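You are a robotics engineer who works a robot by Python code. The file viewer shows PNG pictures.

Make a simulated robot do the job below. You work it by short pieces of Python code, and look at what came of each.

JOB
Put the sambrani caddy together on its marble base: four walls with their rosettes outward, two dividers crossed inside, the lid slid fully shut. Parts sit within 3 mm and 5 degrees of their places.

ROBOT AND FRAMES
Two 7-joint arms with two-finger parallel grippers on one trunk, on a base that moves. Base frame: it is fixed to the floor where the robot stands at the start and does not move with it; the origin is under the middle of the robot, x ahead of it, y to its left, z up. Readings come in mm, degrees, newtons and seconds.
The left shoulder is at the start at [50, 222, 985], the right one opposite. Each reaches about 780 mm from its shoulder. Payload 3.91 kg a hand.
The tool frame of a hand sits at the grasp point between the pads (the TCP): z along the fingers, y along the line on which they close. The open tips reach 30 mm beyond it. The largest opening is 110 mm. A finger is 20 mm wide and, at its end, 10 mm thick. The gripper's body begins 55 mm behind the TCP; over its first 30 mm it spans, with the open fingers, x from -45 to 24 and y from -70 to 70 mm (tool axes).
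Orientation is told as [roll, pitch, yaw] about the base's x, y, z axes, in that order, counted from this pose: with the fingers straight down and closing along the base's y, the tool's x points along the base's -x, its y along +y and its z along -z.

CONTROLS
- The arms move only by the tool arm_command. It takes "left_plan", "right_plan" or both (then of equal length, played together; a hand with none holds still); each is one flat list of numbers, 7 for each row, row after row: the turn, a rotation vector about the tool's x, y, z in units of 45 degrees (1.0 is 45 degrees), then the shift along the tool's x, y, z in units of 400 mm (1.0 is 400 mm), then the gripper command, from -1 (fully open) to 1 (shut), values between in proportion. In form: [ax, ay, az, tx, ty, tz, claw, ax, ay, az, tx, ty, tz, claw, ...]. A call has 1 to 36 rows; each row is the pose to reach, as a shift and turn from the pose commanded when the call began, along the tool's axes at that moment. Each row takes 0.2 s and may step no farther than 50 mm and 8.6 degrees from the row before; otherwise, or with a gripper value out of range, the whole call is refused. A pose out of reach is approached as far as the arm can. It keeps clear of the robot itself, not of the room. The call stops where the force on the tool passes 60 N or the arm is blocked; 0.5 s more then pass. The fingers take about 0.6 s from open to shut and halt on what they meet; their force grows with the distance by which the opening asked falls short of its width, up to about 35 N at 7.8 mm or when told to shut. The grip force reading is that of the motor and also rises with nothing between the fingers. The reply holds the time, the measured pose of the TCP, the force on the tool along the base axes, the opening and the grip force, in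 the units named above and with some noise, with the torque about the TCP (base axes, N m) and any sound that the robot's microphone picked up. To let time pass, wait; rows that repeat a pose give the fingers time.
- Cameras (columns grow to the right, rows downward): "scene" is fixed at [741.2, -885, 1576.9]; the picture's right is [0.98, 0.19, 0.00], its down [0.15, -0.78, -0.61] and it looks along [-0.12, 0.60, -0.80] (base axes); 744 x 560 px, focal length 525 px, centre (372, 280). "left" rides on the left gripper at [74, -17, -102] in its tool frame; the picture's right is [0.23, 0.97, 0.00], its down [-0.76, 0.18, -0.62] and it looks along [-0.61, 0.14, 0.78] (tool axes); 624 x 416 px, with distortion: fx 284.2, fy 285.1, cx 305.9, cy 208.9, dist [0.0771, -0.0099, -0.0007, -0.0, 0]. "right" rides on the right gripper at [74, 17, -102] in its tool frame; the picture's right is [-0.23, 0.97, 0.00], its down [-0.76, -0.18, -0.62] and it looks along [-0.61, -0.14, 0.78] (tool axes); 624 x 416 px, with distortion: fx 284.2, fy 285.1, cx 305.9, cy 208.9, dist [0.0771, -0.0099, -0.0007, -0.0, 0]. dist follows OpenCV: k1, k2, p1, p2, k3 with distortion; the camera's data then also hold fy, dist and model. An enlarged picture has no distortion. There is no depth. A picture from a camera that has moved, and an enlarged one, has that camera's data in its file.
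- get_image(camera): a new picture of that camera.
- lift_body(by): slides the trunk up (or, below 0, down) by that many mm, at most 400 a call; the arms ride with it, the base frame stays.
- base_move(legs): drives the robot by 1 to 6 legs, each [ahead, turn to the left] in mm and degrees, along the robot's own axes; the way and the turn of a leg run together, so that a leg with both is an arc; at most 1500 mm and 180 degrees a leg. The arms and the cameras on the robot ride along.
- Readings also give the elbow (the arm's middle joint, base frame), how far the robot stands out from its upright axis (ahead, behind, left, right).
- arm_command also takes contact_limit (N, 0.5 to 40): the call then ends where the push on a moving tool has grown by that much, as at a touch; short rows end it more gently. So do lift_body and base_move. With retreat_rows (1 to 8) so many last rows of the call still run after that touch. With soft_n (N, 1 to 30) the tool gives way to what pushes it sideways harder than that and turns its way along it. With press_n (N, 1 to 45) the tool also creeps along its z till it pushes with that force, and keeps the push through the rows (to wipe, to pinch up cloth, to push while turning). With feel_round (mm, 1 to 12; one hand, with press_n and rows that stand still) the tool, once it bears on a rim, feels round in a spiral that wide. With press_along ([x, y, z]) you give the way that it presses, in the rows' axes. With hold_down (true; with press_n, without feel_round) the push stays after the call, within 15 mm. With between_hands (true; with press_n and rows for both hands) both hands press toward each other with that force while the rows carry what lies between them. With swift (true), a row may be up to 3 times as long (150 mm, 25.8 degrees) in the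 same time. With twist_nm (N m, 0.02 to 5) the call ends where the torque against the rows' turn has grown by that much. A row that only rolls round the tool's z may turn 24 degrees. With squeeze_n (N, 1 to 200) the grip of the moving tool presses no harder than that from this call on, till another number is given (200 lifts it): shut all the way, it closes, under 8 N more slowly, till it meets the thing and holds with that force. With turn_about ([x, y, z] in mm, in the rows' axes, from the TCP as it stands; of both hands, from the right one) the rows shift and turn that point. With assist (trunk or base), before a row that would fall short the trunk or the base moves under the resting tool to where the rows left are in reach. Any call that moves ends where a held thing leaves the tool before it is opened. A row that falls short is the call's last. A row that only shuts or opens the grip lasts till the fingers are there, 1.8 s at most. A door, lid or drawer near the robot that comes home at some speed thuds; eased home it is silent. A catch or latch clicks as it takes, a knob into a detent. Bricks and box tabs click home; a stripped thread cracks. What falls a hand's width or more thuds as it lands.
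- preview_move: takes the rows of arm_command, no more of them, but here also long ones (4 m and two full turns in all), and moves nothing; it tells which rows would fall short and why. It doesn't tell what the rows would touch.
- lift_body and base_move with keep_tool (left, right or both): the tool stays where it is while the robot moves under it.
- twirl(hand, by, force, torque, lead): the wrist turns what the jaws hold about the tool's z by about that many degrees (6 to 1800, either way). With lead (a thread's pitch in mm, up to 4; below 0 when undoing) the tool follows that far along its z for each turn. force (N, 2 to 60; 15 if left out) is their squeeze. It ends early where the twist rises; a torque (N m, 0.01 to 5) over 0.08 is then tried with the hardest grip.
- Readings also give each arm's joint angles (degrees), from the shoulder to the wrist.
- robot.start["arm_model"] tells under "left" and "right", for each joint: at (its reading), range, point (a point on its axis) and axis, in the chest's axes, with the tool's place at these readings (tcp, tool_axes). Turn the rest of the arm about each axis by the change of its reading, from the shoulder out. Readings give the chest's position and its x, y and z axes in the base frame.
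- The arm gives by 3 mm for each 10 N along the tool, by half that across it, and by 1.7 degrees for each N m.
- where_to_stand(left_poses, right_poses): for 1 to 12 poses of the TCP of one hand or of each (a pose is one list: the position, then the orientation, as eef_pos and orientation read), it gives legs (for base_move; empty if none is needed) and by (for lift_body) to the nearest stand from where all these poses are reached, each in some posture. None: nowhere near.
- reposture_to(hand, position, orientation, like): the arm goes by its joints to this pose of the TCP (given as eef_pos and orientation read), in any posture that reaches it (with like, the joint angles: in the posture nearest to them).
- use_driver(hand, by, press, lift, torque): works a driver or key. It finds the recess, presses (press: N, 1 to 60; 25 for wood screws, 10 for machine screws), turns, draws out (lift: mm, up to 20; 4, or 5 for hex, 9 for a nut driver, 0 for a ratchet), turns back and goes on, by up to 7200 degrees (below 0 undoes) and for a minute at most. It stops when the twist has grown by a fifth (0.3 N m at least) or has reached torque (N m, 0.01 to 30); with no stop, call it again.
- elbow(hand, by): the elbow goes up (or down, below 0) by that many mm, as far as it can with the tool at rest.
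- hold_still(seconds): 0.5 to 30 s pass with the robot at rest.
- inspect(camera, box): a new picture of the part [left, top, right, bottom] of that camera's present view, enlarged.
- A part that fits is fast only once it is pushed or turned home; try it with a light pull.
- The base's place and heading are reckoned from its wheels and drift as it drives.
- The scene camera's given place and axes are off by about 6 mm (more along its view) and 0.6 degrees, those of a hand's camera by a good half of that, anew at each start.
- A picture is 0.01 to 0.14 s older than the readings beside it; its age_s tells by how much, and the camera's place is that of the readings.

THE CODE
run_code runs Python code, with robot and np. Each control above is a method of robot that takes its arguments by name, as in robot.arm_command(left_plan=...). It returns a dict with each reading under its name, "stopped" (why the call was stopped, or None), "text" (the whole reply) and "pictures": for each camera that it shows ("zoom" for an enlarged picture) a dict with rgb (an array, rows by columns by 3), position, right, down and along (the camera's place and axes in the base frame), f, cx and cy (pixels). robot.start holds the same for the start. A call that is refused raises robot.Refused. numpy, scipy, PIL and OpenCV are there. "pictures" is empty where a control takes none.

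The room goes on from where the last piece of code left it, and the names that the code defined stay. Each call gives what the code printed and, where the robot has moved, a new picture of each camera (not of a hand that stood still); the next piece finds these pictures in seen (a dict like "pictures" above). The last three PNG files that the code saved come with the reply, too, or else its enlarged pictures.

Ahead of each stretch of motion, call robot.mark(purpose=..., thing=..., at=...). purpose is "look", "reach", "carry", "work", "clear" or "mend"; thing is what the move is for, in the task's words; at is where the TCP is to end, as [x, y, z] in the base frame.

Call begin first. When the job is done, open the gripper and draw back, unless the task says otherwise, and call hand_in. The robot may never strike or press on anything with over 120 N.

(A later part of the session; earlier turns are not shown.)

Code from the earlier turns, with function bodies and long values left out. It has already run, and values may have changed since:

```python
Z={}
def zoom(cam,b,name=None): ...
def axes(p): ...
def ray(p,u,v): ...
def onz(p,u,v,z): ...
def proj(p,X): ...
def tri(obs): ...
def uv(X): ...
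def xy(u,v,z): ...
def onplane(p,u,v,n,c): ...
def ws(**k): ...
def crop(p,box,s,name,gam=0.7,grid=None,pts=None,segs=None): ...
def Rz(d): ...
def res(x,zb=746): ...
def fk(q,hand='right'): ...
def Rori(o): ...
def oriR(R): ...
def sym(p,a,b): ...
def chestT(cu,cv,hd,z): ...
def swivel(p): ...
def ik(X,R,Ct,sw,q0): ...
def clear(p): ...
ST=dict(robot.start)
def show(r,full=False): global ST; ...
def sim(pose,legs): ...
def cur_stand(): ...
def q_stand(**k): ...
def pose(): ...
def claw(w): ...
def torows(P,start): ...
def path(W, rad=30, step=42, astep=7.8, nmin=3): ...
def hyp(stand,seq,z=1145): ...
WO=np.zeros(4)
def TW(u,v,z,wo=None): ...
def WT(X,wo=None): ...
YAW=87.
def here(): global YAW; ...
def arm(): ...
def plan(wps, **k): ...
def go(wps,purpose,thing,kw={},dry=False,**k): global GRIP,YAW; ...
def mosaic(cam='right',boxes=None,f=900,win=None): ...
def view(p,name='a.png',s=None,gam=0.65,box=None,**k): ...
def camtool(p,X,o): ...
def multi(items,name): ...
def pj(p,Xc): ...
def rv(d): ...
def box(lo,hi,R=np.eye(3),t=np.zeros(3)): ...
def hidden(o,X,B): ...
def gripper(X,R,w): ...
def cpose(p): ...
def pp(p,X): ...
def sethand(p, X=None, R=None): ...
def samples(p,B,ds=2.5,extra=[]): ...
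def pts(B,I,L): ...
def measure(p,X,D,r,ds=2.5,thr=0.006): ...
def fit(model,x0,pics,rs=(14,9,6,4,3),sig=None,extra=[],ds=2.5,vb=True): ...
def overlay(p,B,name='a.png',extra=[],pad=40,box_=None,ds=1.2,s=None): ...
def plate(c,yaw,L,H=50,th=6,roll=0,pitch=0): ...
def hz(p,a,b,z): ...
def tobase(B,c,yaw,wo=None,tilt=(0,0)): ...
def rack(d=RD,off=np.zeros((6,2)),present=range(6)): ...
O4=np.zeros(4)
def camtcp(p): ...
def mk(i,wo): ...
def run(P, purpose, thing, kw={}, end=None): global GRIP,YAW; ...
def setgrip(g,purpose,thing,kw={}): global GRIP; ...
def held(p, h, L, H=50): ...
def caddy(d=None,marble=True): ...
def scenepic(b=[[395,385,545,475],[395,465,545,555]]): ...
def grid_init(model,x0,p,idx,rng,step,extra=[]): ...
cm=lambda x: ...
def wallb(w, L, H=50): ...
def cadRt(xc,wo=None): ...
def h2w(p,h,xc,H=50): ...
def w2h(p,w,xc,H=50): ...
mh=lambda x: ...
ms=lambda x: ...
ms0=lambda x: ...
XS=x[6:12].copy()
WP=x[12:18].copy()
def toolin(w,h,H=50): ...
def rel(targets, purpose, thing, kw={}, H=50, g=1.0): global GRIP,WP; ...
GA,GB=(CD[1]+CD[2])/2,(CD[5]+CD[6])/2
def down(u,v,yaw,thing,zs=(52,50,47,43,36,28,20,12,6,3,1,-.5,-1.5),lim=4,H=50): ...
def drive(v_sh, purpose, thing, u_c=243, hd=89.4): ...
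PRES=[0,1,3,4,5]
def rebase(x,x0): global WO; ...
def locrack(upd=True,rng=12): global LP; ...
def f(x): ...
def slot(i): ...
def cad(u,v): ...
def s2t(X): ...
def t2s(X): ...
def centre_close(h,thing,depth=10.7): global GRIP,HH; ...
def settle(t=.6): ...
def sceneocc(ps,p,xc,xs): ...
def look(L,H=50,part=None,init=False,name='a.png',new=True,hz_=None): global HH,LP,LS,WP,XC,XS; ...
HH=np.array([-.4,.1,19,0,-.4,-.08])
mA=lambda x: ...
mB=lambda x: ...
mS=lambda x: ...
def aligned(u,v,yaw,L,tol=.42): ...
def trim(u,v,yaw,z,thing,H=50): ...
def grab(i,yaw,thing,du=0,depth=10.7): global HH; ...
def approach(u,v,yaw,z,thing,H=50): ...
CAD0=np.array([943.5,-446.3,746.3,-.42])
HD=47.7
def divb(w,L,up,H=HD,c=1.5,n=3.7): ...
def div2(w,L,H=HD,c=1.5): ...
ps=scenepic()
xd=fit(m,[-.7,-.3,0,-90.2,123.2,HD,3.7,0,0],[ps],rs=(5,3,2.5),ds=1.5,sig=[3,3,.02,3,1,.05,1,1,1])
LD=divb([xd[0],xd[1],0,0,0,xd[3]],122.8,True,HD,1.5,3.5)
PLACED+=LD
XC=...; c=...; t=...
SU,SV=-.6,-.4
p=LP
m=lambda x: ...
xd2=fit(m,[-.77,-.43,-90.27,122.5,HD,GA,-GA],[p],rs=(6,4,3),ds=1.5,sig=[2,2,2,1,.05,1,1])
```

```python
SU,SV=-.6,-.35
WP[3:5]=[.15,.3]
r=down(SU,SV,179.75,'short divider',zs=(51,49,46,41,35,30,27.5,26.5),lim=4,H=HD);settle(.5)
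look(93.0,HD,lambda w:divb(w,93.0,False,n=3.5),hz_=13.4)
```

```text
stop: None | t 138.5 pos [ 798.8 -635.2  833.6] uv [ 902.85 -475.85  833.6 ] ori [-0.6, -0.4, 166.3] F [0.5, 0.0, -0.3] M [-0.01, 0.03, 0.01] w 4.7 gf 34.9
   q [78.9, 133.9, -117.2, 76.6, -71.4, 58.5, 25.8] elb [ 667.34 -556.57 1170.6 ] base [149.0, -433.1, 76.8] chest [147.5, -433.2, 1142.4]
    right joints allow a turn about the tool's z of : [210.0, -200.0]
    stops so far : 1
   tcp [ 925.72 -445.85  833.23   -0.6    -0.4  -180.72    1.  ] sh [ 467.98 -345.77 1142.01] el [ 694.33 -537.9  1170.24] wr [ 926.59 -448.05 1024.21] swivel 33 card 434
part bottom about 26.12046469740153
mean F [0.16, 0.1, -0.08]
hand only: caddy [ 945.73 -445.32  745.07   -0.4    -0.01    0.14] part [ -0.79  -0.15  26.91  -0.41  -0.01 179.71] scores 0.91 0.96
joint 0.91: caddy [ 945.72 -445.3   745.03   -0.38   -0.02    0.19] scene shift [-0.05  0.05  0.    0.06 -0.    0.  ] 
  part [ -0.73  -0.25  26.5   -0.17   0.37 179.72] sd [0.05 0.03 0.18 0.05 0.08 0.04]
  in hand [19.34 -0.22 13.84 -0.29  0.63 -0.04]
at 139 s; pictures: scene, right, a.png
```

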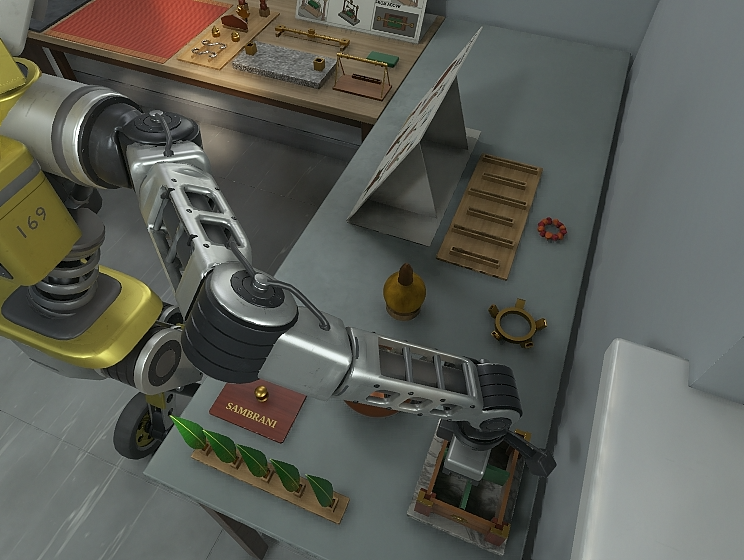

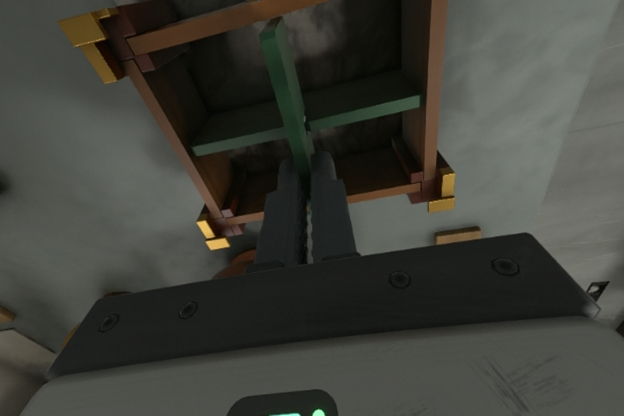

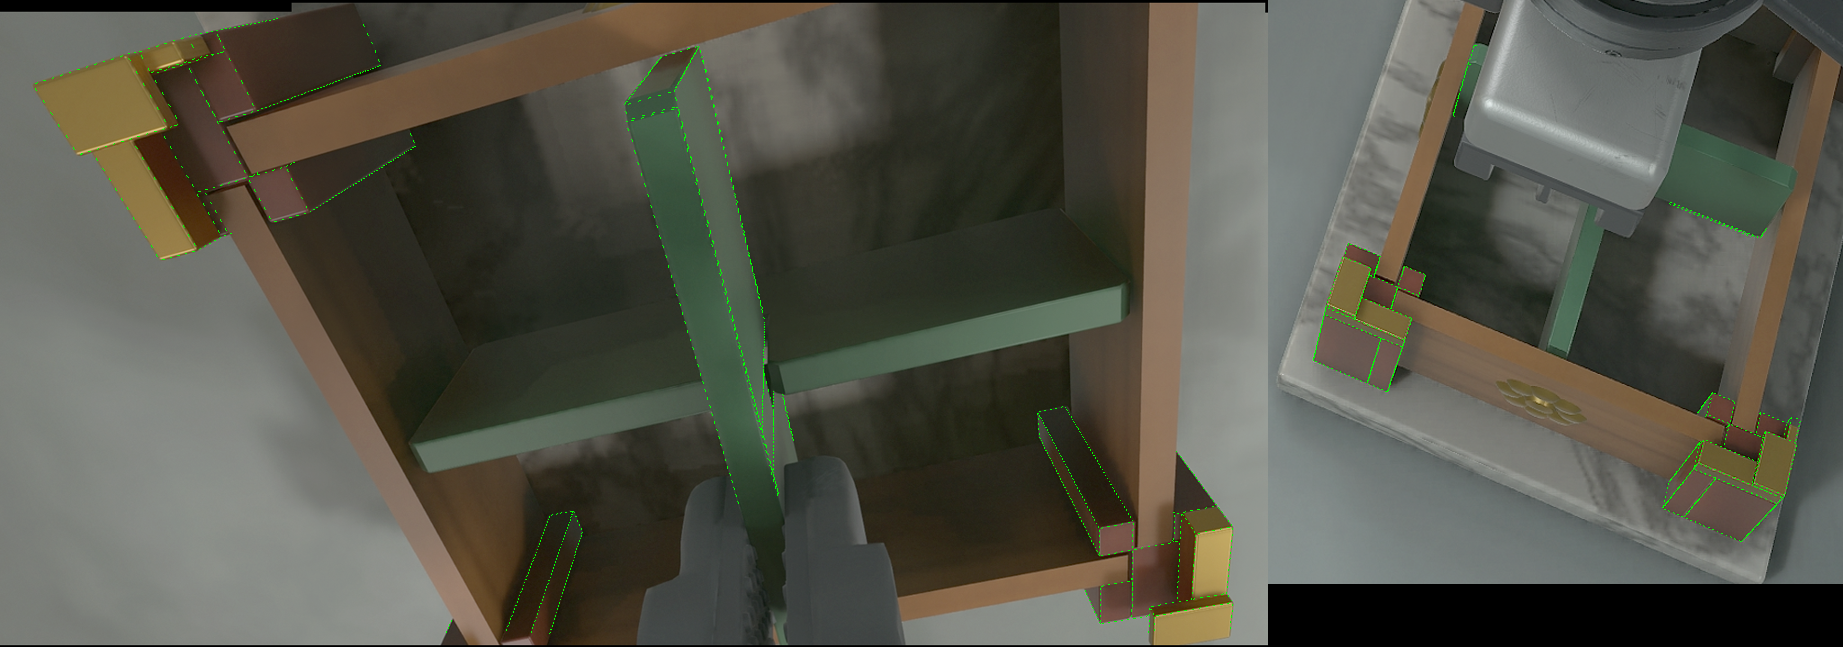

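```python
WP[3:5]=[-.2,.15]
r=down(SU,SV,179.75,'short divider',zs=(25,23,20,15,9,5,2.5,.8,-.6,-1.8),lim=5,H=HD)
look(93.0,HD,lambda w:divb(w,93.0,False,n=3.5),hz_=13.4)
```

```text
stop: None | t 141.4 pos [ 798.4 -635.4  807.2] uv [ 902.49 -476.12  807.2 ] ori [-0.2, -0.8, 166.9] F [-0.4, 0.3, 1.4] M [-0.01, -0.04, 0.01] w 4.7 gf 34.9
   q [84.2, 132.0, -122.5, 73.4, -72.9, 57.1, 24.9] elb [ 674.09 -554.59 1150.1 ] base [149.0, -433.1, 76.8] chest [147.4, -432.6, 1142.6]
    right joints allow a turn about the tool's z of : [200.0, -200.0]
    stops so far : 1
   tcp [ 925.38 -446.14  806.83   -0.2    -0.8  -180.12    1.  ] sh [ 467.75 -345.2  1142.25] el [ 699.78 -532.4  1150.4 ] wr [ 927.95 -446.6   995.75] swivel 33 card 433
part bottom about 0.10143129363996195
hand only: caddy [ 945.1  -446.07  745.9    -0.38    0.07    0.11] part [  -0.25    0.33   -0.46   -0.17    0.27 -179.98] scores 0.87 0.96
joint 0.90: caddy [ 945.08 -446.07  745.89   -0.4     0.13    0.11] scene shift [-0.04  0.06  0.    0.04 -0.    0.  ] 
  part [  -1.13    0.2    -0.54    0.12   -0.65 -179.76] sd [0.12 0.04 0.18 0.05 0.16 0.05]
  in hand [19.42 -0.23 13.49 -0.33  0.09  0.02]
at 141 s; pictures: scene, right
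```

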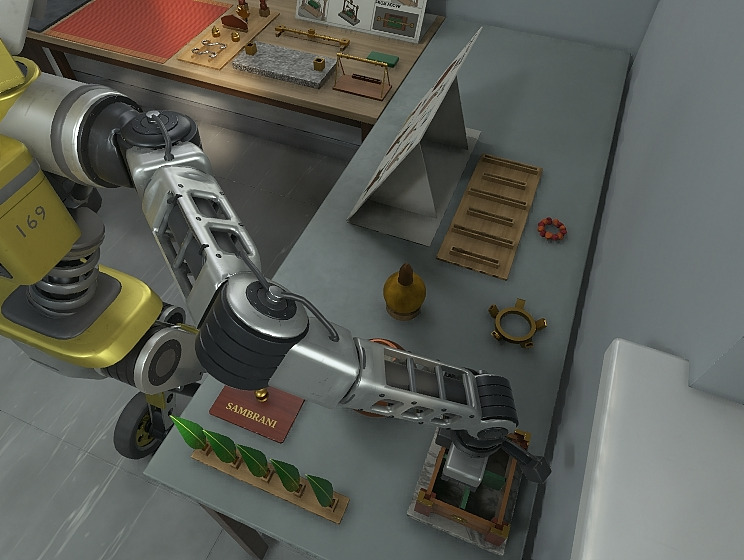

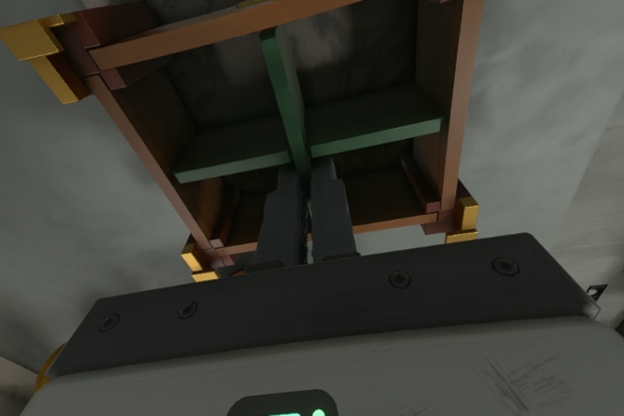

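```python
view(Z['lid'],'a.png',grid=25,box=(80,40,680,550),s=2.2)
view(Z['rlid'],'b.png',grid=25,box=(100,60,500,370),s=3.4)
for q in [(111,371),(485,526),(296,69),(650,203),(383,289)]: print(s2t(onz(Z['lid'],*q,750)))
for z in (795,805,815):
    A=s2t(onz(Z['pot'],174,400,z));B=s2t(onz(Z['pot'],430,400,z));print(z,(A+B)/2,np.linalg.norm(A-B)/2)
```

```text
[ 512.62 -501.91  739.01]
[ 649.97 -502.44  738.73]
[ 511.95 -381.66  738.89]
[ 649.96 -382.3   738.61]
[ 581.   -443.66  738.81]
795 [ 758.14 -360.79  783.36] 67.44437221072258
805 [ 759.91 -365.49  793.36] 66.58180190491971
815 [ 761.69 -370.19  803.37] 65.71923159911698
at 141 s; pictures: a.png, b.png
```

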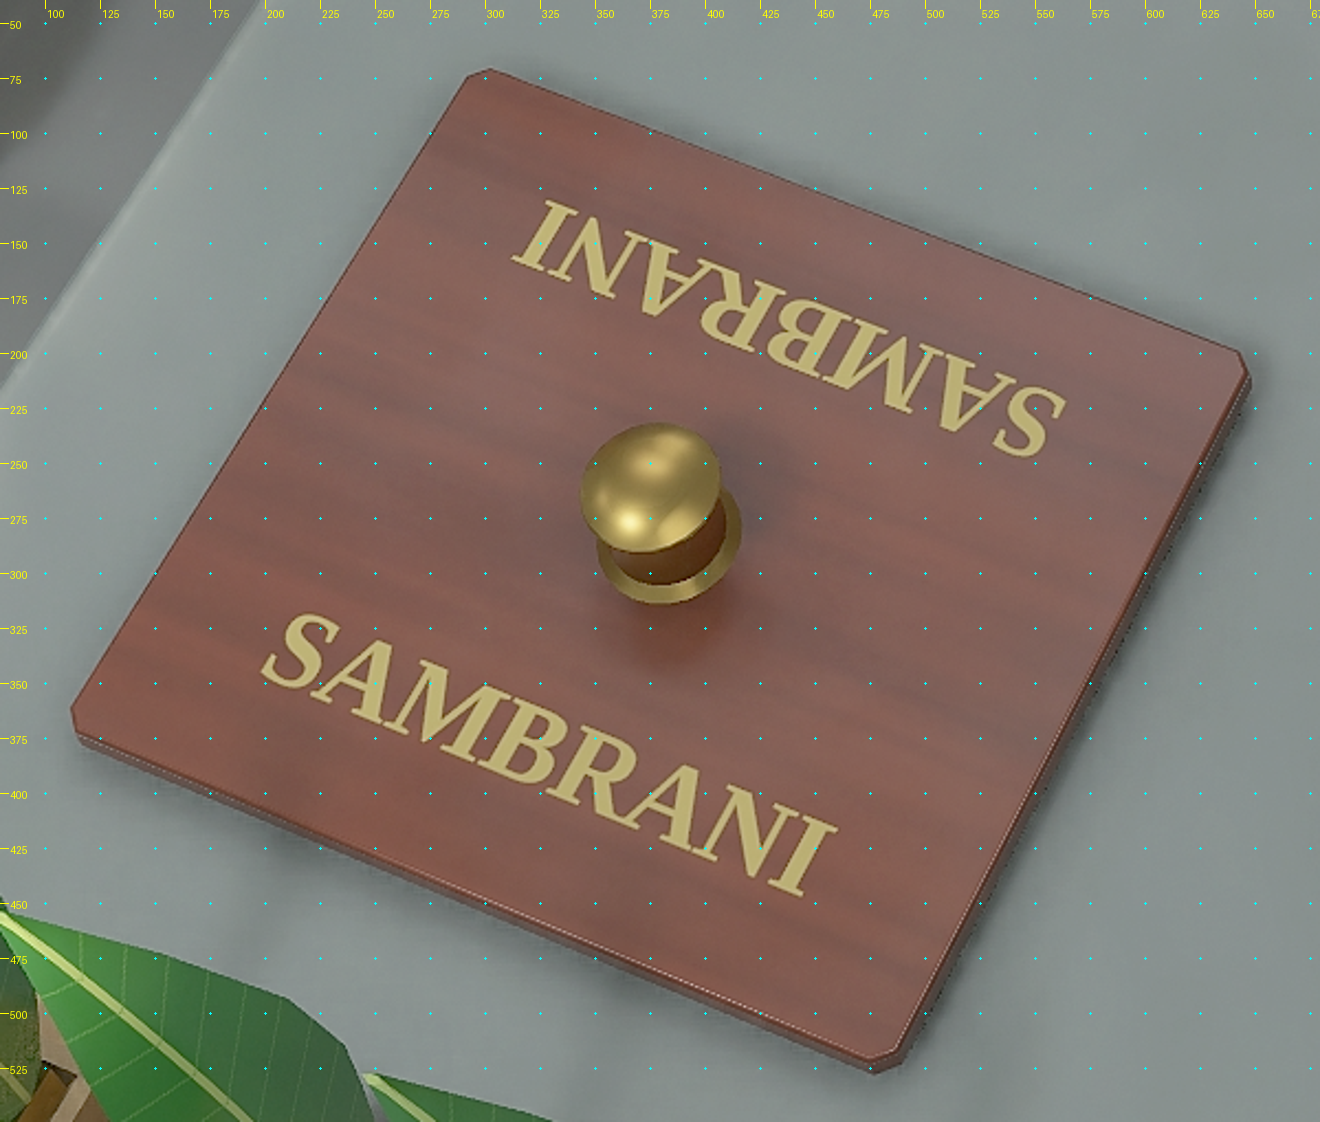

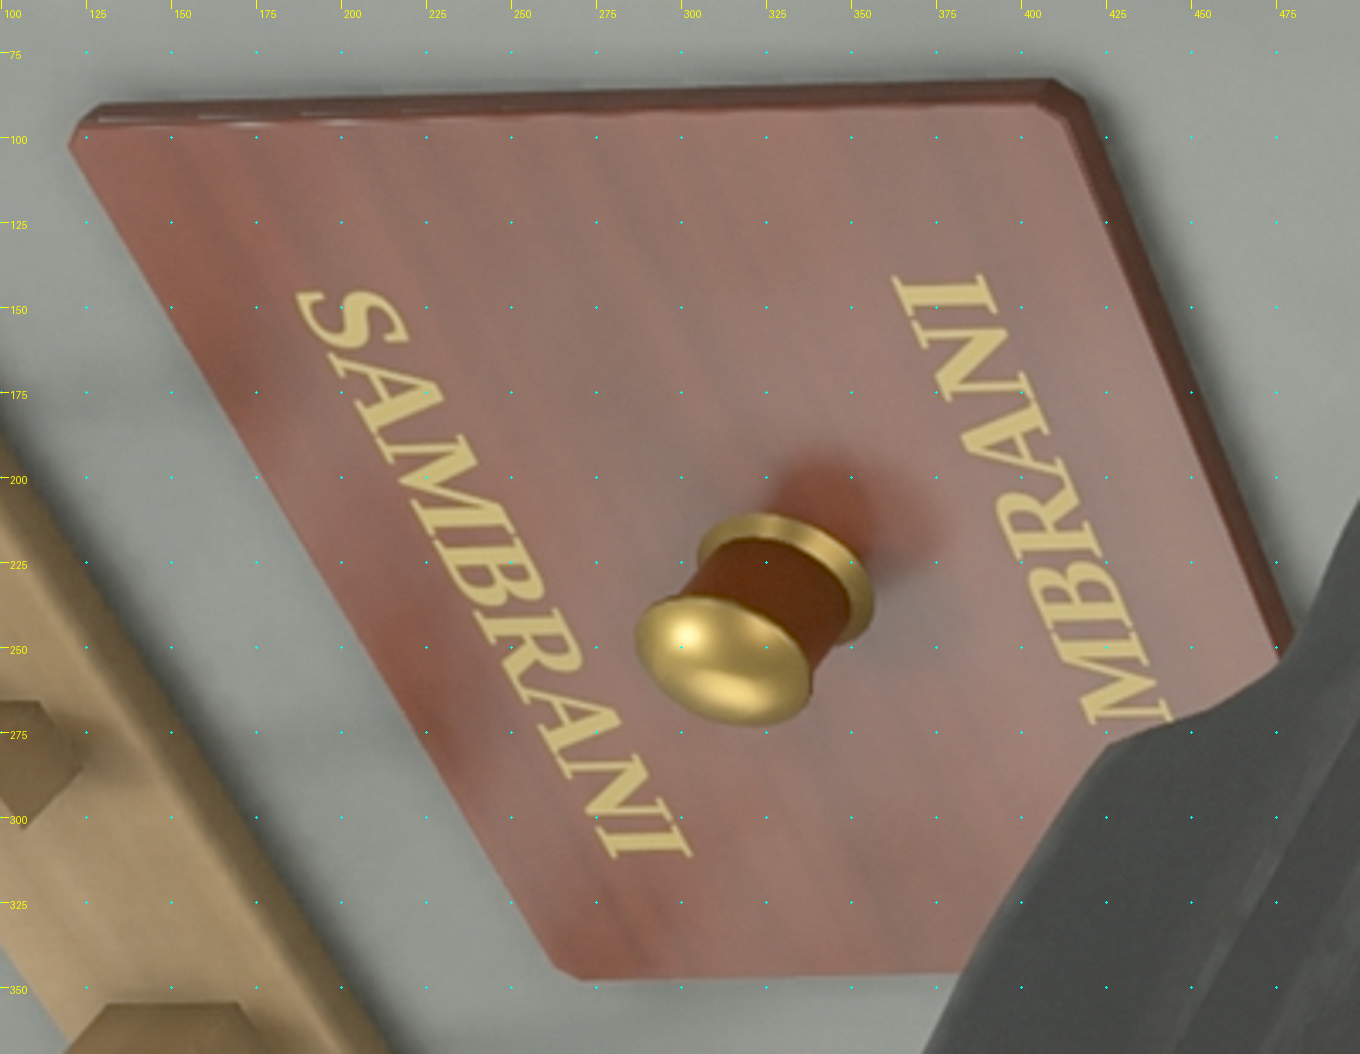

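```python
def lidb(w,A=121.5,B=139,t=6,c=2.5):
    # pose of the bottom centre; A along the slide, B across
    R=Rz(w[5])@rv([w[3],w[4],0]);o=np.array(w[:3],float)
    return [box([-A/2,-B/2+c,0],[A/2,B/2-c,t],R,o),box([-A/2+c,-B/2,0],[A/2-c,B/2,t],R,o)]
def lid1(w,A=121.5,B=139,t=6):
    R=Rz(w[5])@rv([w[3],w[4],0]);return [box([-A/2,-B/2,0],[A/2,B/2,t],R,np.array(w[:3],float))]
pr=dict(Z['rlid']);pr['w']=110;pr.pop('_c',None);sethand(pr,np.array([343.1,-212.1,1018.6]))
Rs,ts=cadRt(XS,O4)
for zt in (-12,-15):
    ml=lambda x:tobase(lid1([x[0],x[1],zt,0,0,x[2]],*x[3:6]),XS[:3],XS[3],O4,XS[4:6])
    mr=lambda x:tobase(lid1([0,0,0,0,0,0],*x[3:6]),x[6:9],x[9],O4)
    x=np.array([-362.4,1,90,121.5,139,6,576,-438,731,89.5])
    x[:3]=grid_init(ml,x,Z['lid'],(0,1,2),(5,5,1),(.5,.5,.25))[:3];x=grid_init(mr,x,pr,(6,7,8,9),(8,8,6,1),(1,1,2,.5))
    x=fit([ml,mr],x,[Z['lid'],pr],rs=(5,4,3,2.5));print(fit.sd)
    print('lid centre in table frame',CAD0[:3]+Rz(CAD0[3])@[x[0],x[1],zt],x[2]+CAD0[3])
XL=x.copy();c=TW(*x[6:9],O4)
for z in (0,2,16,18,20,22,25): print(z,pp(pr,c+[0,0,x[5]+z])[0],pp(Z['lid'],ts+Rs@[x[0],x[1],zt+x[5]+z])[0])
overlay(pr,mr(x),'a.png')
p=sethand(mosaic(boxes=[[400,100,624,250],[400,190,624,340]],f=700));PF=p
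segs=[]
for v in range(-600,-1700,-100):
    P=pp(p,[TW(u,v,0) for u in np.arange(0,1000,20)]);segs+=list(zip(P[::2],P[1::2]))
for u in (0,250,500): 
    P=pp(p,[TW(u,v,0) for v in (-600,-1600)]);segs.append((P[0],P[1]))
view(p,'b.png',segs=segs)
```

```text
fit [-362.48    1.26   90.08  120.21  138.11    6.41  573.44 -441.38  730.58
   89.34] n 527 inl 0.95 rms 0.45
[0.05 0.04 0.03 0.07 0.08 0.11 0.19 0.26 0.34 0.06]
lid centre in table frame [ 581.04 -442.38  734.3 ] 89.66488417538089
fit [-363.63    2.29   90.08  120.65  138.61    6.43  574.43 -442.46  729.16
   89.34] n 527 inl 0.95 rms 0.45
[0.05 0.04 0.03 0.07 0.08 0.11 0.19 0.26 0.34 0.06]
lid centre in table frame [ 579.9  -441.35  731.3 ] 89.66489488979653
0 [330.78 230.72] [384.   283.27]
2 [328.67 233.42] [382.99 280.68]
16 [313.48 252.85] [375.81 262.32]
18 [311.25 255.7 ] [374.77 259.66]
20 [309.   258.57] [373.72 256.99]
22 [306.75 261.46] [372.67 254.3 ]
25 [303.33 265.83] [371.09 250.27]
at 141 s; pictures: a.png, b.png
```

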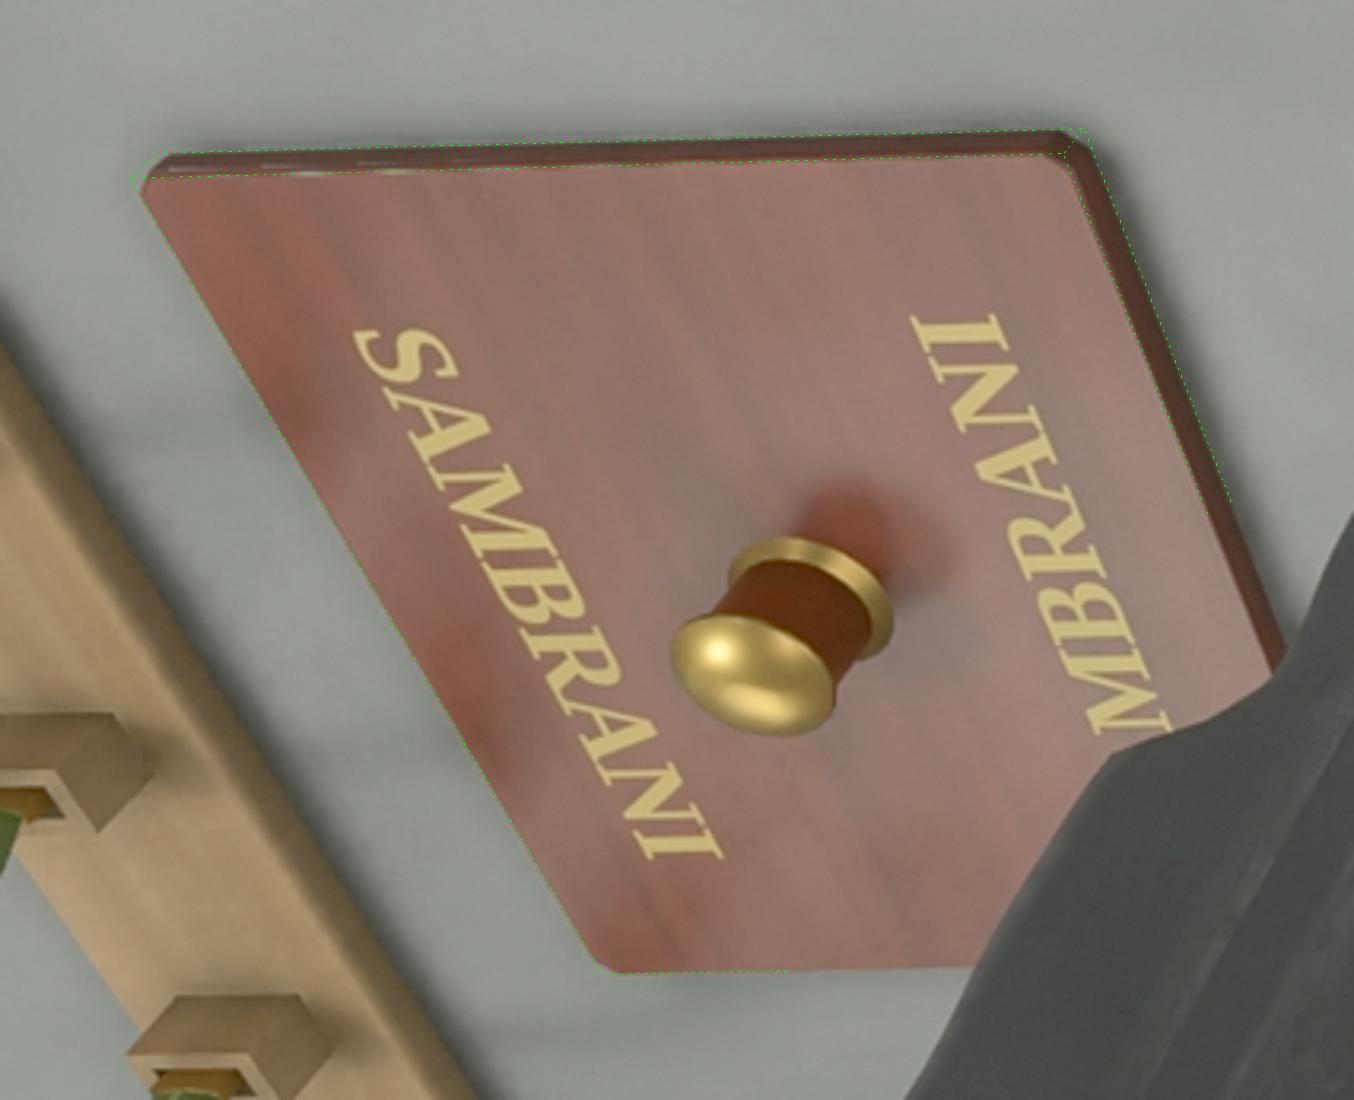

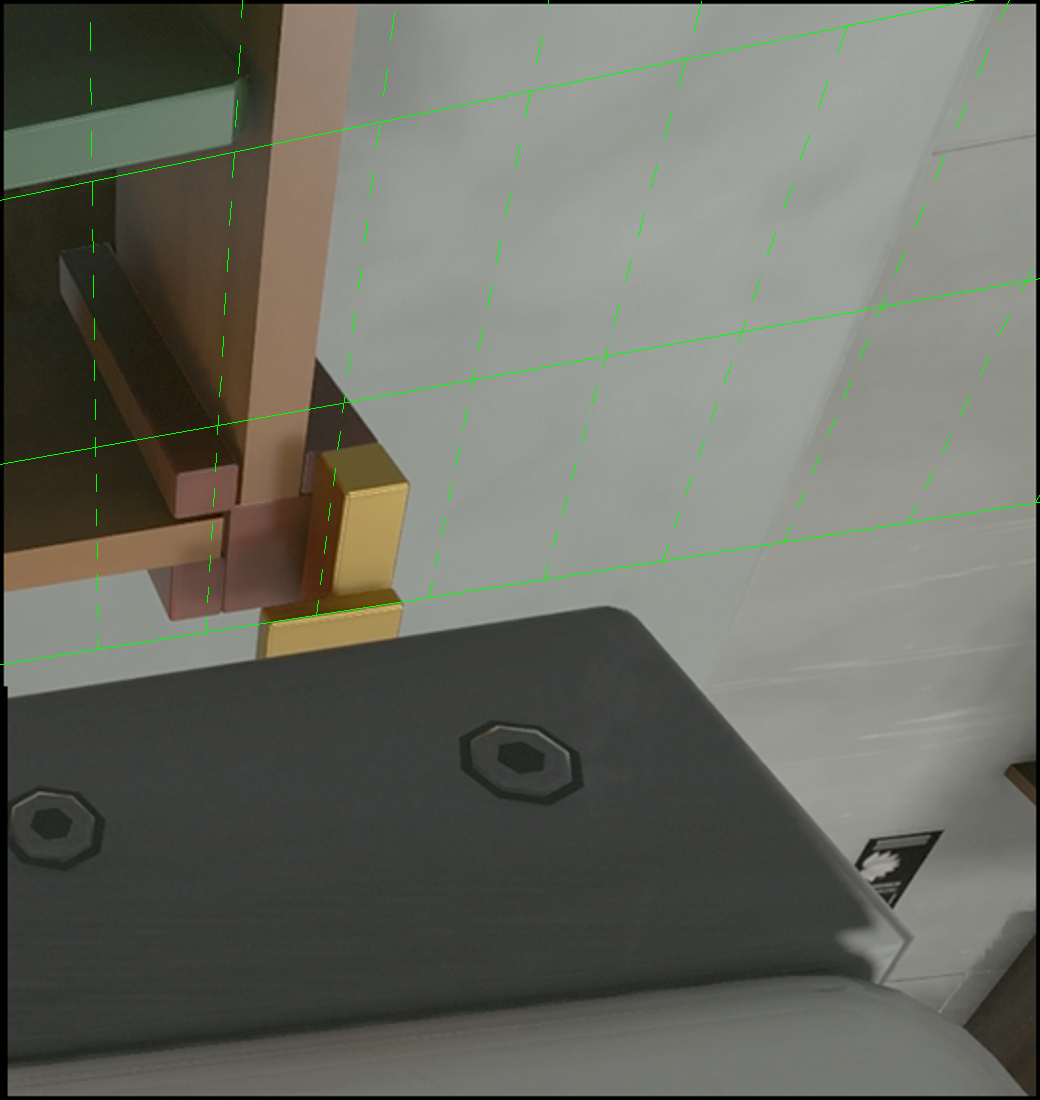

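```python
LID=np.array([580.5,-442,732.5])
for D in (220,260,300):
    seq=[(925,-446-D,890,-180),(700,-540,920,-125),(LID[0],LID[1],900,-90),(LID[0],LID[1],772,-90),(LID[0],LID[1],925,-90),(800,-460,925,-150),(952,-446,880,-180),(944,-446,835,-180)]
    P=[(TW(u,v+D,z),Rz(WO[2]-10.7)@Rori([0,0,y]),0.) for u,v,z,y in seq]
    print(D,robot.preview_move(right_plan=torows(P,pose()))['text'])
    Ct=(np.array(ST['chest axes']).T,np.array(ST['chest position']))
    for sw in (-10,10,30):
        q,e,p=ik(P[3][0],P[3][1],Ct,sw,[60,70,-80,110,-80,60,-20]);print('  ',sw,q,round(e,1),WT(p[3])-[0,D,0])
```

```text
220 right hand would fall short: row 2, 3, 4, 5, 6 (row 2: joint 2 at its end (1 is at the shoulder); short by 32.0 mm and 7.0 degrees; another posture of the arm reaches the last pose; with assist the robot looks for a place from which the rows are in reach)
   -10 [  94.81   98.37 -147.    138.35 -134.35   58.9    53.17] 0.2 [ 763.66 -596.83 1122.8 ]
   10 [  94.78   98.33 -147.    138.35 -134.39   58.88   53.22] 0.1 [ 763.69 -596.65 1122.83]
   30 [  73.25   95.48 -127.24  138.34 -134.84   56.1    56.5 ] 0.0 [ 765.44 -581.36 1134.3 ]
260 right hand would fall short: row 3, 4, 5 (row 3: joint 4 at its end (1 is at the shoulder); short by 94.0 mm and 21.0 degrees; another posture of the arm reaches the last pose; with assist the robot looks for a place from which the rows are in reach)
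   -10 [ -39.67   58.51    6.94  133.5  -132.74   82.79   32.95] 0.0 [ 722.65 -688.26 1011.58]
   10 [ -43.24   76.56    1.71  133.5  -128.5    68.6    45.42] 0.0 [ 757.27 -638.1  1078.66]
   30 [  98.97   89.37 -147.    133.5  -127.36   57.27   55.3 ] 0.0 [ 765.21 -589.21 1127.88]
300 every row is in reach
   -10 [ -23.89   63.53   -5.24  127.69 -128.32   82.58   35.66] 0.0 [ 733.28 -681.83 1011.48]
   10 [  -5.41   80.47  -32.43  127.69 -122.78   67.73   46.56] 0.0 [ 759.46 -634.58 1081.15]
   30 [ 101.84   80.59 -147.    127.69 -120.14   54.35   55.88] 0.0 [ 759.66 -584.25 1138.  ]
at 141 s; pictures: scene
```

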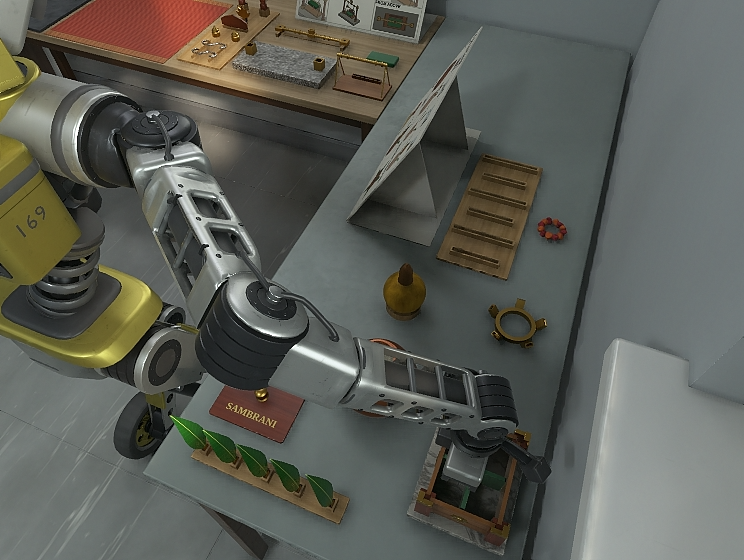

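```python
PLACED+=divb([-.6,0,0,0,0,180],93,False,n=3.5)
rebase(np.array([945.4,-445.7,745.8,-.39]),CAD0)
r=setgrip(claw(24),'clear','short divider')
c=here();D=325
r=go([(c[0],c[1],880,c[5],claw(24)),(860,-290,938,-160,claw(34)),(730,-165,938,-115,claw(46)),(LID[0]+2,LID[1]+D,885,-90.4,claw(50))],'reach','lid',rad=[20,80,80])
view(scenepic(),'b.png',s=1.2)
```

```text
WO [-11.22 -26.69  -2.25  -0.13]
stop: None | t 142.0 pos [ 798.3 -635.5  807.1] uv [ 902.41 -476.23  807.1 ] ori [-0.2, -0.7, 166.9] F [0.9, 0.2, -0.1] M [0.01, -0.02, 0.01] w 23.8 gf 0.0
   q [84.1, 132.1, -122.5, 73.5, -73.0, 56.9, 25.0] elb [ 672.47 -555.2  1150.6 ] base [149.0, -433.1, 76.8] chest [147.5, -432.6, 1142.5]
    left_mean force : [-0.15, 0.31, 0.26]
    right_mean force : [-0.03, 0.28, 0.19]
    right joints allow a turn about the tool's z of : [200.0, -200.0]
    stops so far : 1
stop: None | t 146.0 pos [ 542.  -235.9  884.9] uv [ 576.37 -131.17  884.9 ] ori [0.0, -0.2, -103.6] F [-0.4, 0.1, -0.1] M [0.06, 0.03, 0.02] w 51.3 gf 0.0
   q [56.6, 90.7, -73.0, 133.5, -101.1, 78.0, 44.4] elb [ 747.56 -351.51 1139.8 ] base [149.0, -433.1, 76.8] chest [148.0, -433.3, 1142.2]
    right joints allow a turn about the tool's z of : [120.0, -210.0]
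    stops so far : 1
   tcp [ 584.05 -114.87  885.03    0.     -0.2   -90.65    0.09] sh [ 466.65 -346.12 1142.33] el [ 764.47 -330.76 1138.69] wr [ 583.96 -114.77 1074.61] swivel 7 card 173
at 146 s; pictures: scene, right, b.png
```

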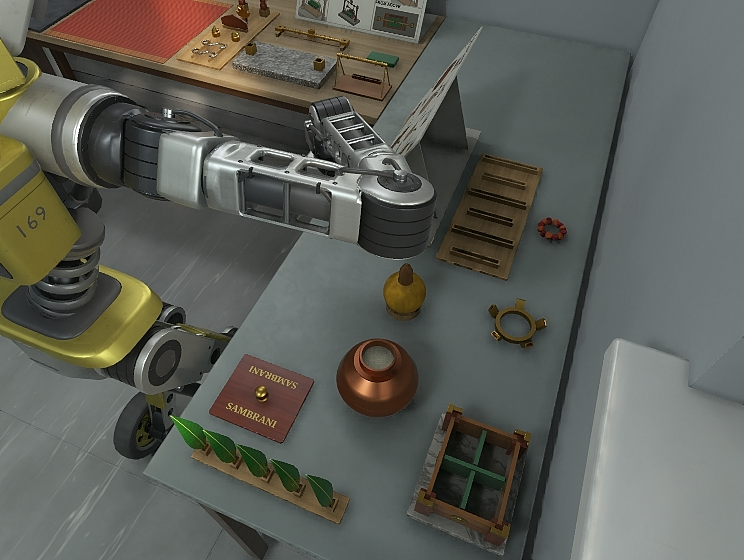

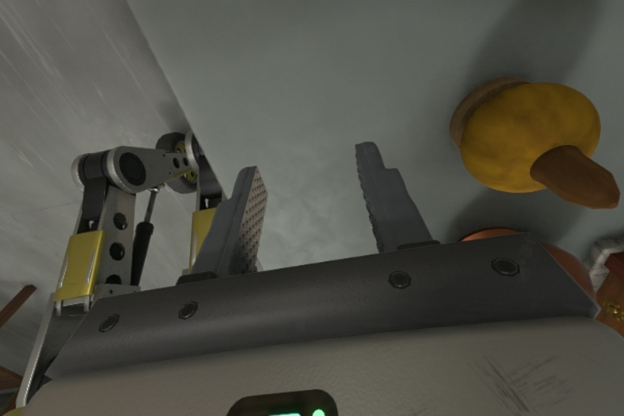

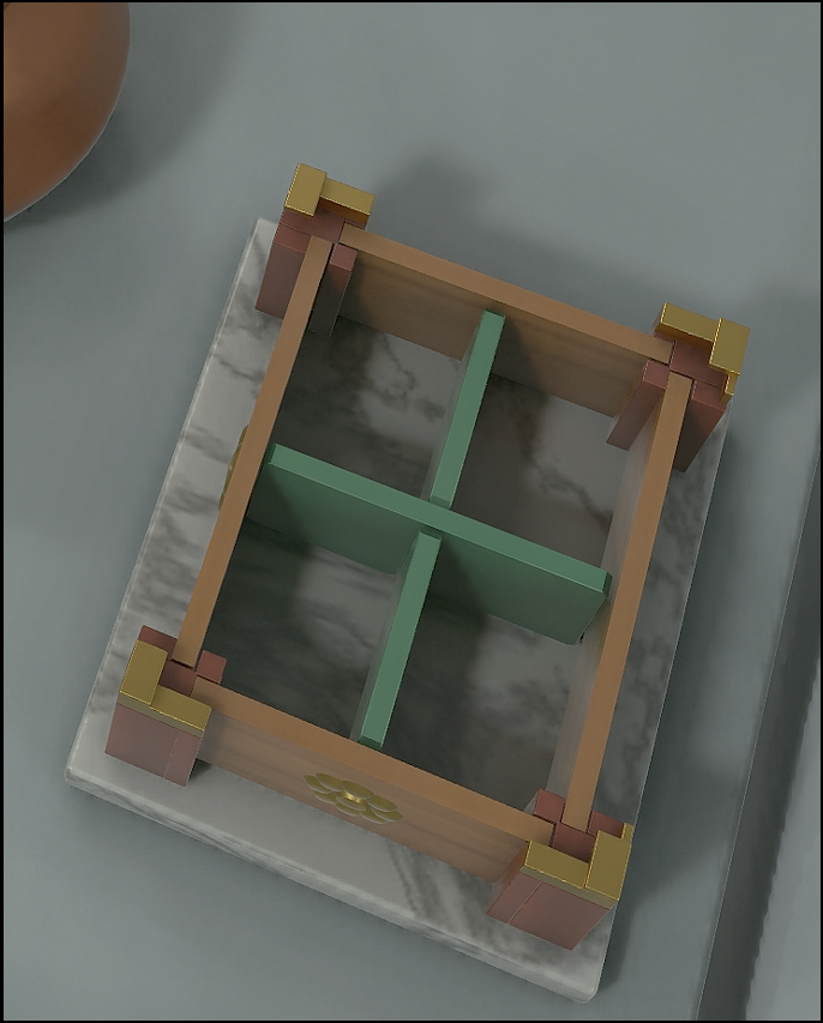

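```python
ps=scenepic();ps['occ']=[]
def allm(x):
    B=caddy()+divb([x[0],x[1],0,0,0,x[2]],123,True,HD,1.5,3.5)+divb([x[3],x[4],x[5],0,x[6],x[7]],93,False,HD,1.5,3.5)
    B+=wallb([0,x[8],0,0,0,0],92.7,x[12])+wallb([0,x[9],0,0,0,0],92.7,x[13])+wallb([x[10],0,0,0,0,90],122.4,x[14])+wallb([x[11],0,0,0,0,90],122.4,x[15])
    return tobase(B,XS[:3]+[x[16],x[17],0],XS[3],O4,XS[4:6])
x=fit(allm,[-.7,-.3,-90.2,-.6,0,0,0,180,GB,-GB,GA,-GA,49.5,49.5,49.5,49.5,0,0],[ps],rs=(5,3,2.5),ds=1.5,sig=[2]*18);print(fit.sd)
overlay(ps,allm(x),'b.png')
if abs(x[5])<1.2 and abs(x[6])<1:
    r=drive(WT(ST['chest position'])[1]+50-D,'reach','lid');settle()
```

```text
fit [ -0.88  -0.18 -90.19  -1.74  -2.87   8.42  -0.31 180.37  66.66 -65.56
  50.8  -51.2   48.31  48.51  48.75  50.97   0.02   0.01] n 3382 inl 0.81 rms 0.53
[0.02 0.08 0.02 0.08 0.2  0.55 0.13 0.06 0.06 0.05 0.04 0.03 0.14 0.18
 0.29 0.36 0.01 0.02]
at 146 s; pictures: b.png
```

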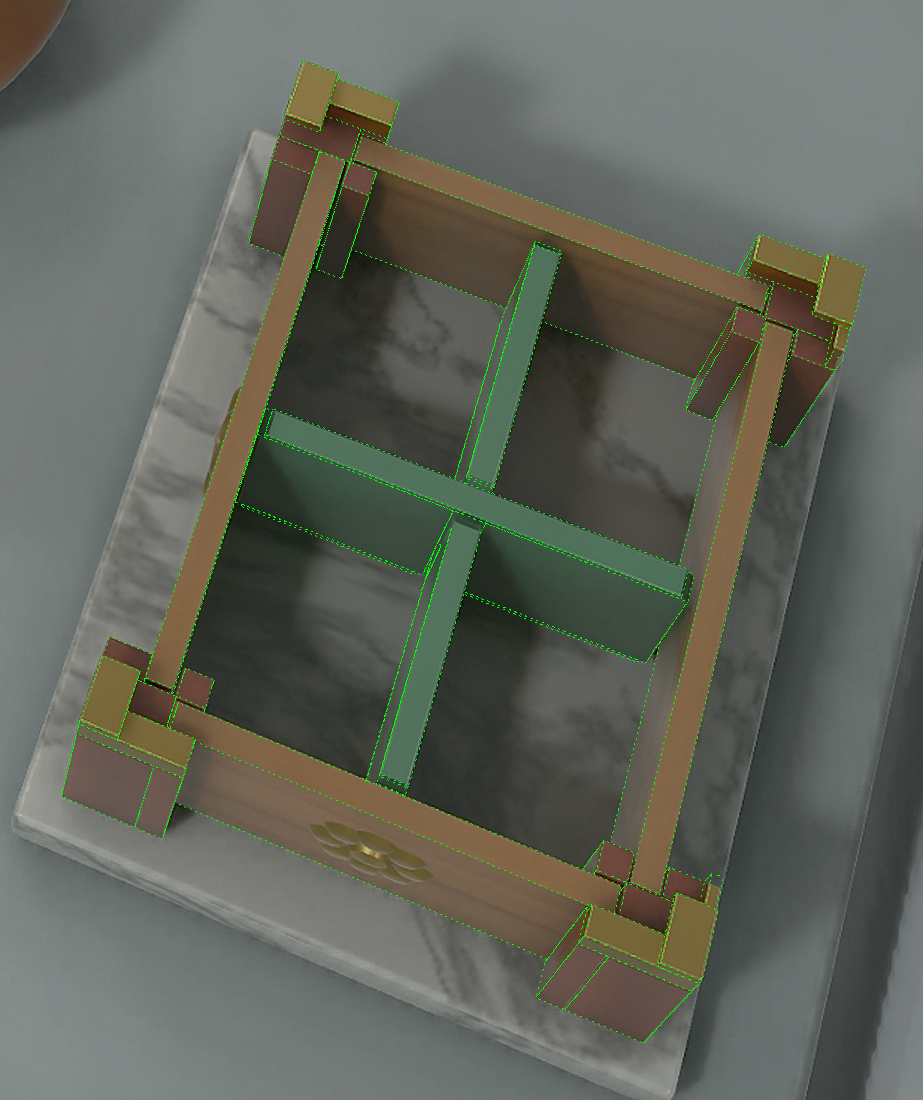

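```python
x=fit(allm,[-.85,-.18,-90.2,-.9,0,0,0,180.3,GB,-GB,GA,-GA,49.5,49.5,49.5,49.5,0,0],[ps],rs=(5,3,2.5),ds=1.5,sig=[2,2,2,2,.01]+[2]*7+[.05]*4+[2,2])
if abs(x[5])<1.2 and abs(x[6])<1:
    r=drive(WT(ST['chest position'])[1]+50-D,'reach','lid');settle()
```

```text
fit [ -0.87  -0.21 -90.19  -0.42  -0.     0.46   0.43 180.13  66.23 -65.75
  50.73 -51.21  49.43  49.44  49.49  49.51   0.01   0.01] n 3404 inl 0.80 rms 0.56
from [ 244.32 -395.57 1142.33] 89.753895149715 leg -325.0 0 ends [ 242.93 -720.57   89.75]
stop: stopped in leg 1: the robot was blocked (the scanner: something stands in the base's way); the commanded pose is now the measured one | t 148.1 pos [ 542.5 -236.7  884.2] uv [ 577.01 -131.86  884.2 ] ori [-0.1, -0.2, -103.7] F [-0.2, 0.0, 0.5] M [0.01, -0.02, 0.0] w 51.3 gf 0.1
   q [56.5, 90.7, -73.1, 133.4, -101.0, 77.8, 44.4] elb [ 742.97 -353.6  1139.3 ] base [143.8, -437.1, 76.9] chest [147.7, -433.1, 1142.2]
    stops so far : 2
    stopped in leg 1 : the robot was blocked (the scanner: something stands in the base's way); the commanded pose is now the measured one
   tcp [ 584.71 -115.54  884.33   -0.1    -0.2   -90.75    0.09] sh [ 466.3  -345.97 1142.33] el [ 764.12 -330.6  1138.64] wr [ 583.98 -114.55 1073.74] swivel 8 card 173
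mean F [-0.05, 0.1, -0.04]
at 149 s; pictures: scene
```

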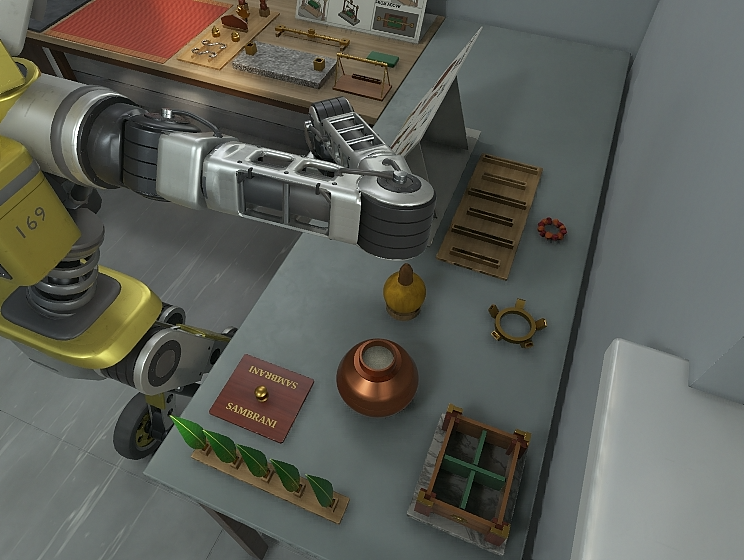

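```python
c=WT(ST['chest position']);h=ST['robot x, y, heading'][2]+10.7-WO[2]
legs=[[0,-9.],[-322.,12.5]];e=sim((c[0],c[1],h),legs);print(c,h,e)
hp=Rz(e[2]-h)@(here()[:3]-[c[0],c[1],0])+[e[0],e[1],0];print(hp)
robot.mark(purpose='reach',thing='lid',at=[float(a) for a in TW(*hp)])
r=robot.base_move(legs=legs);show(r);settle();arm()
```

```text
[ 243.99 -395.44 1142.33] 89.85389514971502 [ 227.75 -716.39   93.35]
[ 550.75 -416.21  884.33]
stop: stopped in leg 2: the robot was blocked (the scanner: something stands in the base's way); the commanded pose is now the measured one | t 151.6 pos [ 566.  -299.4  883.8] uv [ 611.75 -189.11  883.8 ] ori [0.0, -0.1, -112.2] F [0.1, 0.1, 0.7] M [0.0, 0.03, -0.01] w 51.3 gf 0.0
   q [56.5, 90.7, -73.0, 133.5, -101.0, 77.9, 44.5] elb [ 749.64 -433.05 1138.9 ] base [149.0, -436.1, 68.2] chest [147.0, -434.6, 1141.3]
    stops so far : 3
    stopped in leg 2 : the robot was blocked (the scanner: something stands in the base's way); the commanded pose is now the measured one
mean F [0.18, -0.21, -0.26]
   tcp [ 621.69 -171.47  883.93   -0.     -0.1   -99.25    0.09] sh [ 470.87 -381.62 1141.43] el [ 767.6  -411.23 1137.77] wr [ 621.61 -170.66 1073.33] swivel 8 card 196
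at 152 s; pictures: scene, right, left
```

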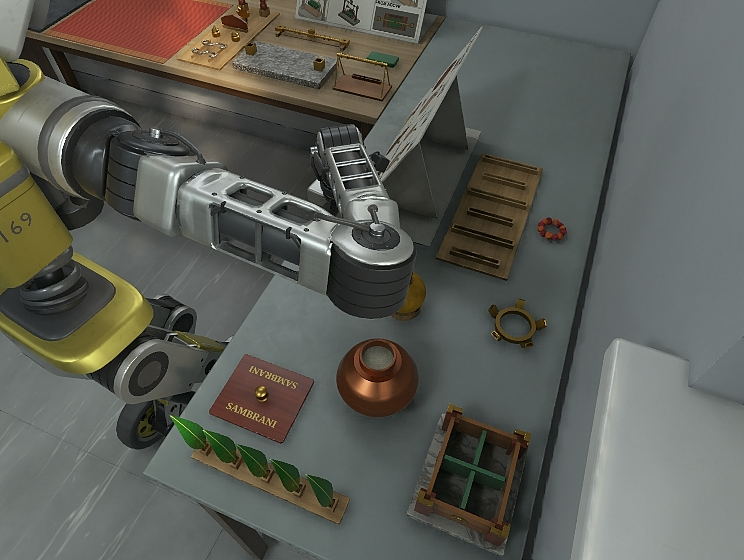

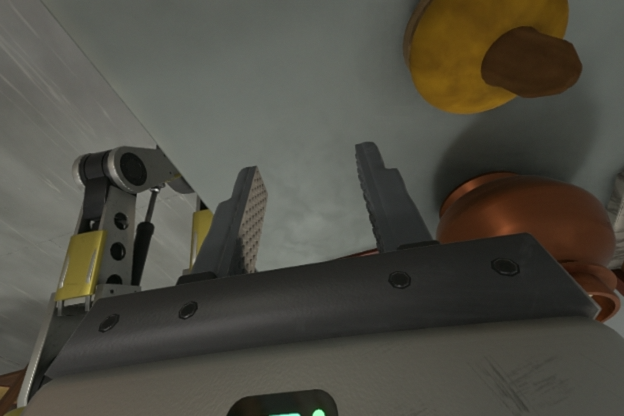

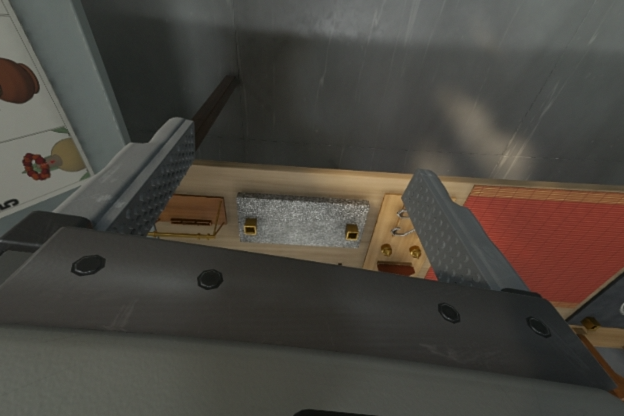

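```python
def stand():
    c=WT(ST['chest position']);return np.array([c[0],c[1],0]),ST['robot x, y, heading'][2]+10.7-WO[2]
def pre(t,a):
    c,h=stand();q=Rz(-a)@(np.array(t[:3],float)-c)+c;return (q[0],q[1],q[2],t[3]-a,t[4])
def turn(a,purpose,thing):
    global YAW
    c,h=stand();robot.mark(purpose=purpose,thing=thing,at=[float(x) for x in TW(*(Rz(a)@(here()[:3]-c)+c))])
    r=robot.base_move(legs=[[0,float(a)]]);show(r);settle();arm();return r
c,h=stand();A=22-h;print(c,h,A)
seq=[pre(t,A) for t in [(LID[0],LID[1],865,-90.4,0),(LID[0],LID[1],772,-90.4,0),(LID[0],LID[1],925,-90.4,0)]]+[pre(t,45-h) for t in [(800,-460,925,-150,0),(952,-446,880,-180,0),(930,-446,830,-180,0)]]
print(np.array(seq));pv=robot.preview_move(right_plan=torows([(TW(u,v,z),Rz(WO[2]-10.7)@Rori([0,0,y]),0.) for u,v,z,y,g in seq],pose()))['text'];print(pv)
if 'every row' in pv:
    r=go([pre((LID[0],LID[1],865,-90.4,claw(50)),A)],'reach','lid')
    if r and not r['stopped']: r=turn(A,'reach','lid')
```

```text
[ 243.64 -397.06    0.  ] 81.15389514971501 -59.15389514971501
[[ 454.94 -130.89  865.    -31.25    0.  ]
 [ 454.94 -130.89  772.    -31.25    0.  ]
 [ 454.94 -130.89  925.    -31.25    0.  ]
 [ 730.   -119.65  925.   -113.85    0.  ]
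 [ 844.47  -18.67  880.   -143.85    0.  ]
 [ 826.7   -31.65  830.   -143.85    0.  ]]
every row is in reach
stop: None | t 154.8 pos [ 411.5 -222.6  865.2] uv [ 445.67 -142.33  865.2 ] ori [-0.1, 0.0, -44.2] F [-0.4, 0.2, 0.0] M [-0.02, 0.02, -0.02] w 51.3 gf 0.0
   q [60.6, 52.5, -79.3, 133.8, -111.6, 92.7, 11.7] elb [ 705.43 -267.48 1049.6 ] base [149.0, -436.1, 68.2] chest [146.9, -434.4, 1141.0]
    right joints allow a turn about the tool's z of : [170.0, -190.0]
    stops so far : 3
   tcp [ 453.89 -131.16  865.33   -0.1     0.    -31.25    0.09] sh [ 470.72 -381.44 1141.16] el [ 718.71 -244.57 1047.84] wr [ 453.84 -129.94 1054.06] swivel -11 card 204
stop: stopped in leg 1: the robot was blocked (the scanner: something stands in the base's way); the commanded pose is now the measured one | t 158.0 pos [ 433.4 -252.9  864.9] uv [ 472.82 -168.03  864.9 ] ori [-0.1, 0.0, -50.9] F [0.9, 0.8, -0.5] M [-0.01, 0.0, 0.04] w 51.3 gf 0.0
   q [60.5, 52.6, -79.3, 133.9, -111.6, 92.7, 11.7] elb [ 720.43 -322.65 1046.6 ] base [149.3, -433.3, 61.8] chest [147.0, -434.6, 1141.0]
    stops so far : 4
    stopped in leg 1 : the robot was blocked (the scanner: something stands in the base's way); the commanded pose is now the measured one
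mean F [-0.06, 0.03, 0.06]
   tcp [ 482.02 -155.78  865.03   -0.1     0.    -37.95    0.09] sh [ 471.16 -407.09 1141.13] el [ 733.07 -299.33 1047.69] wr [ 482.65 -155.85 1053.79] swivel -11 card 234
at 159 s; pictures: scene, right, left
```

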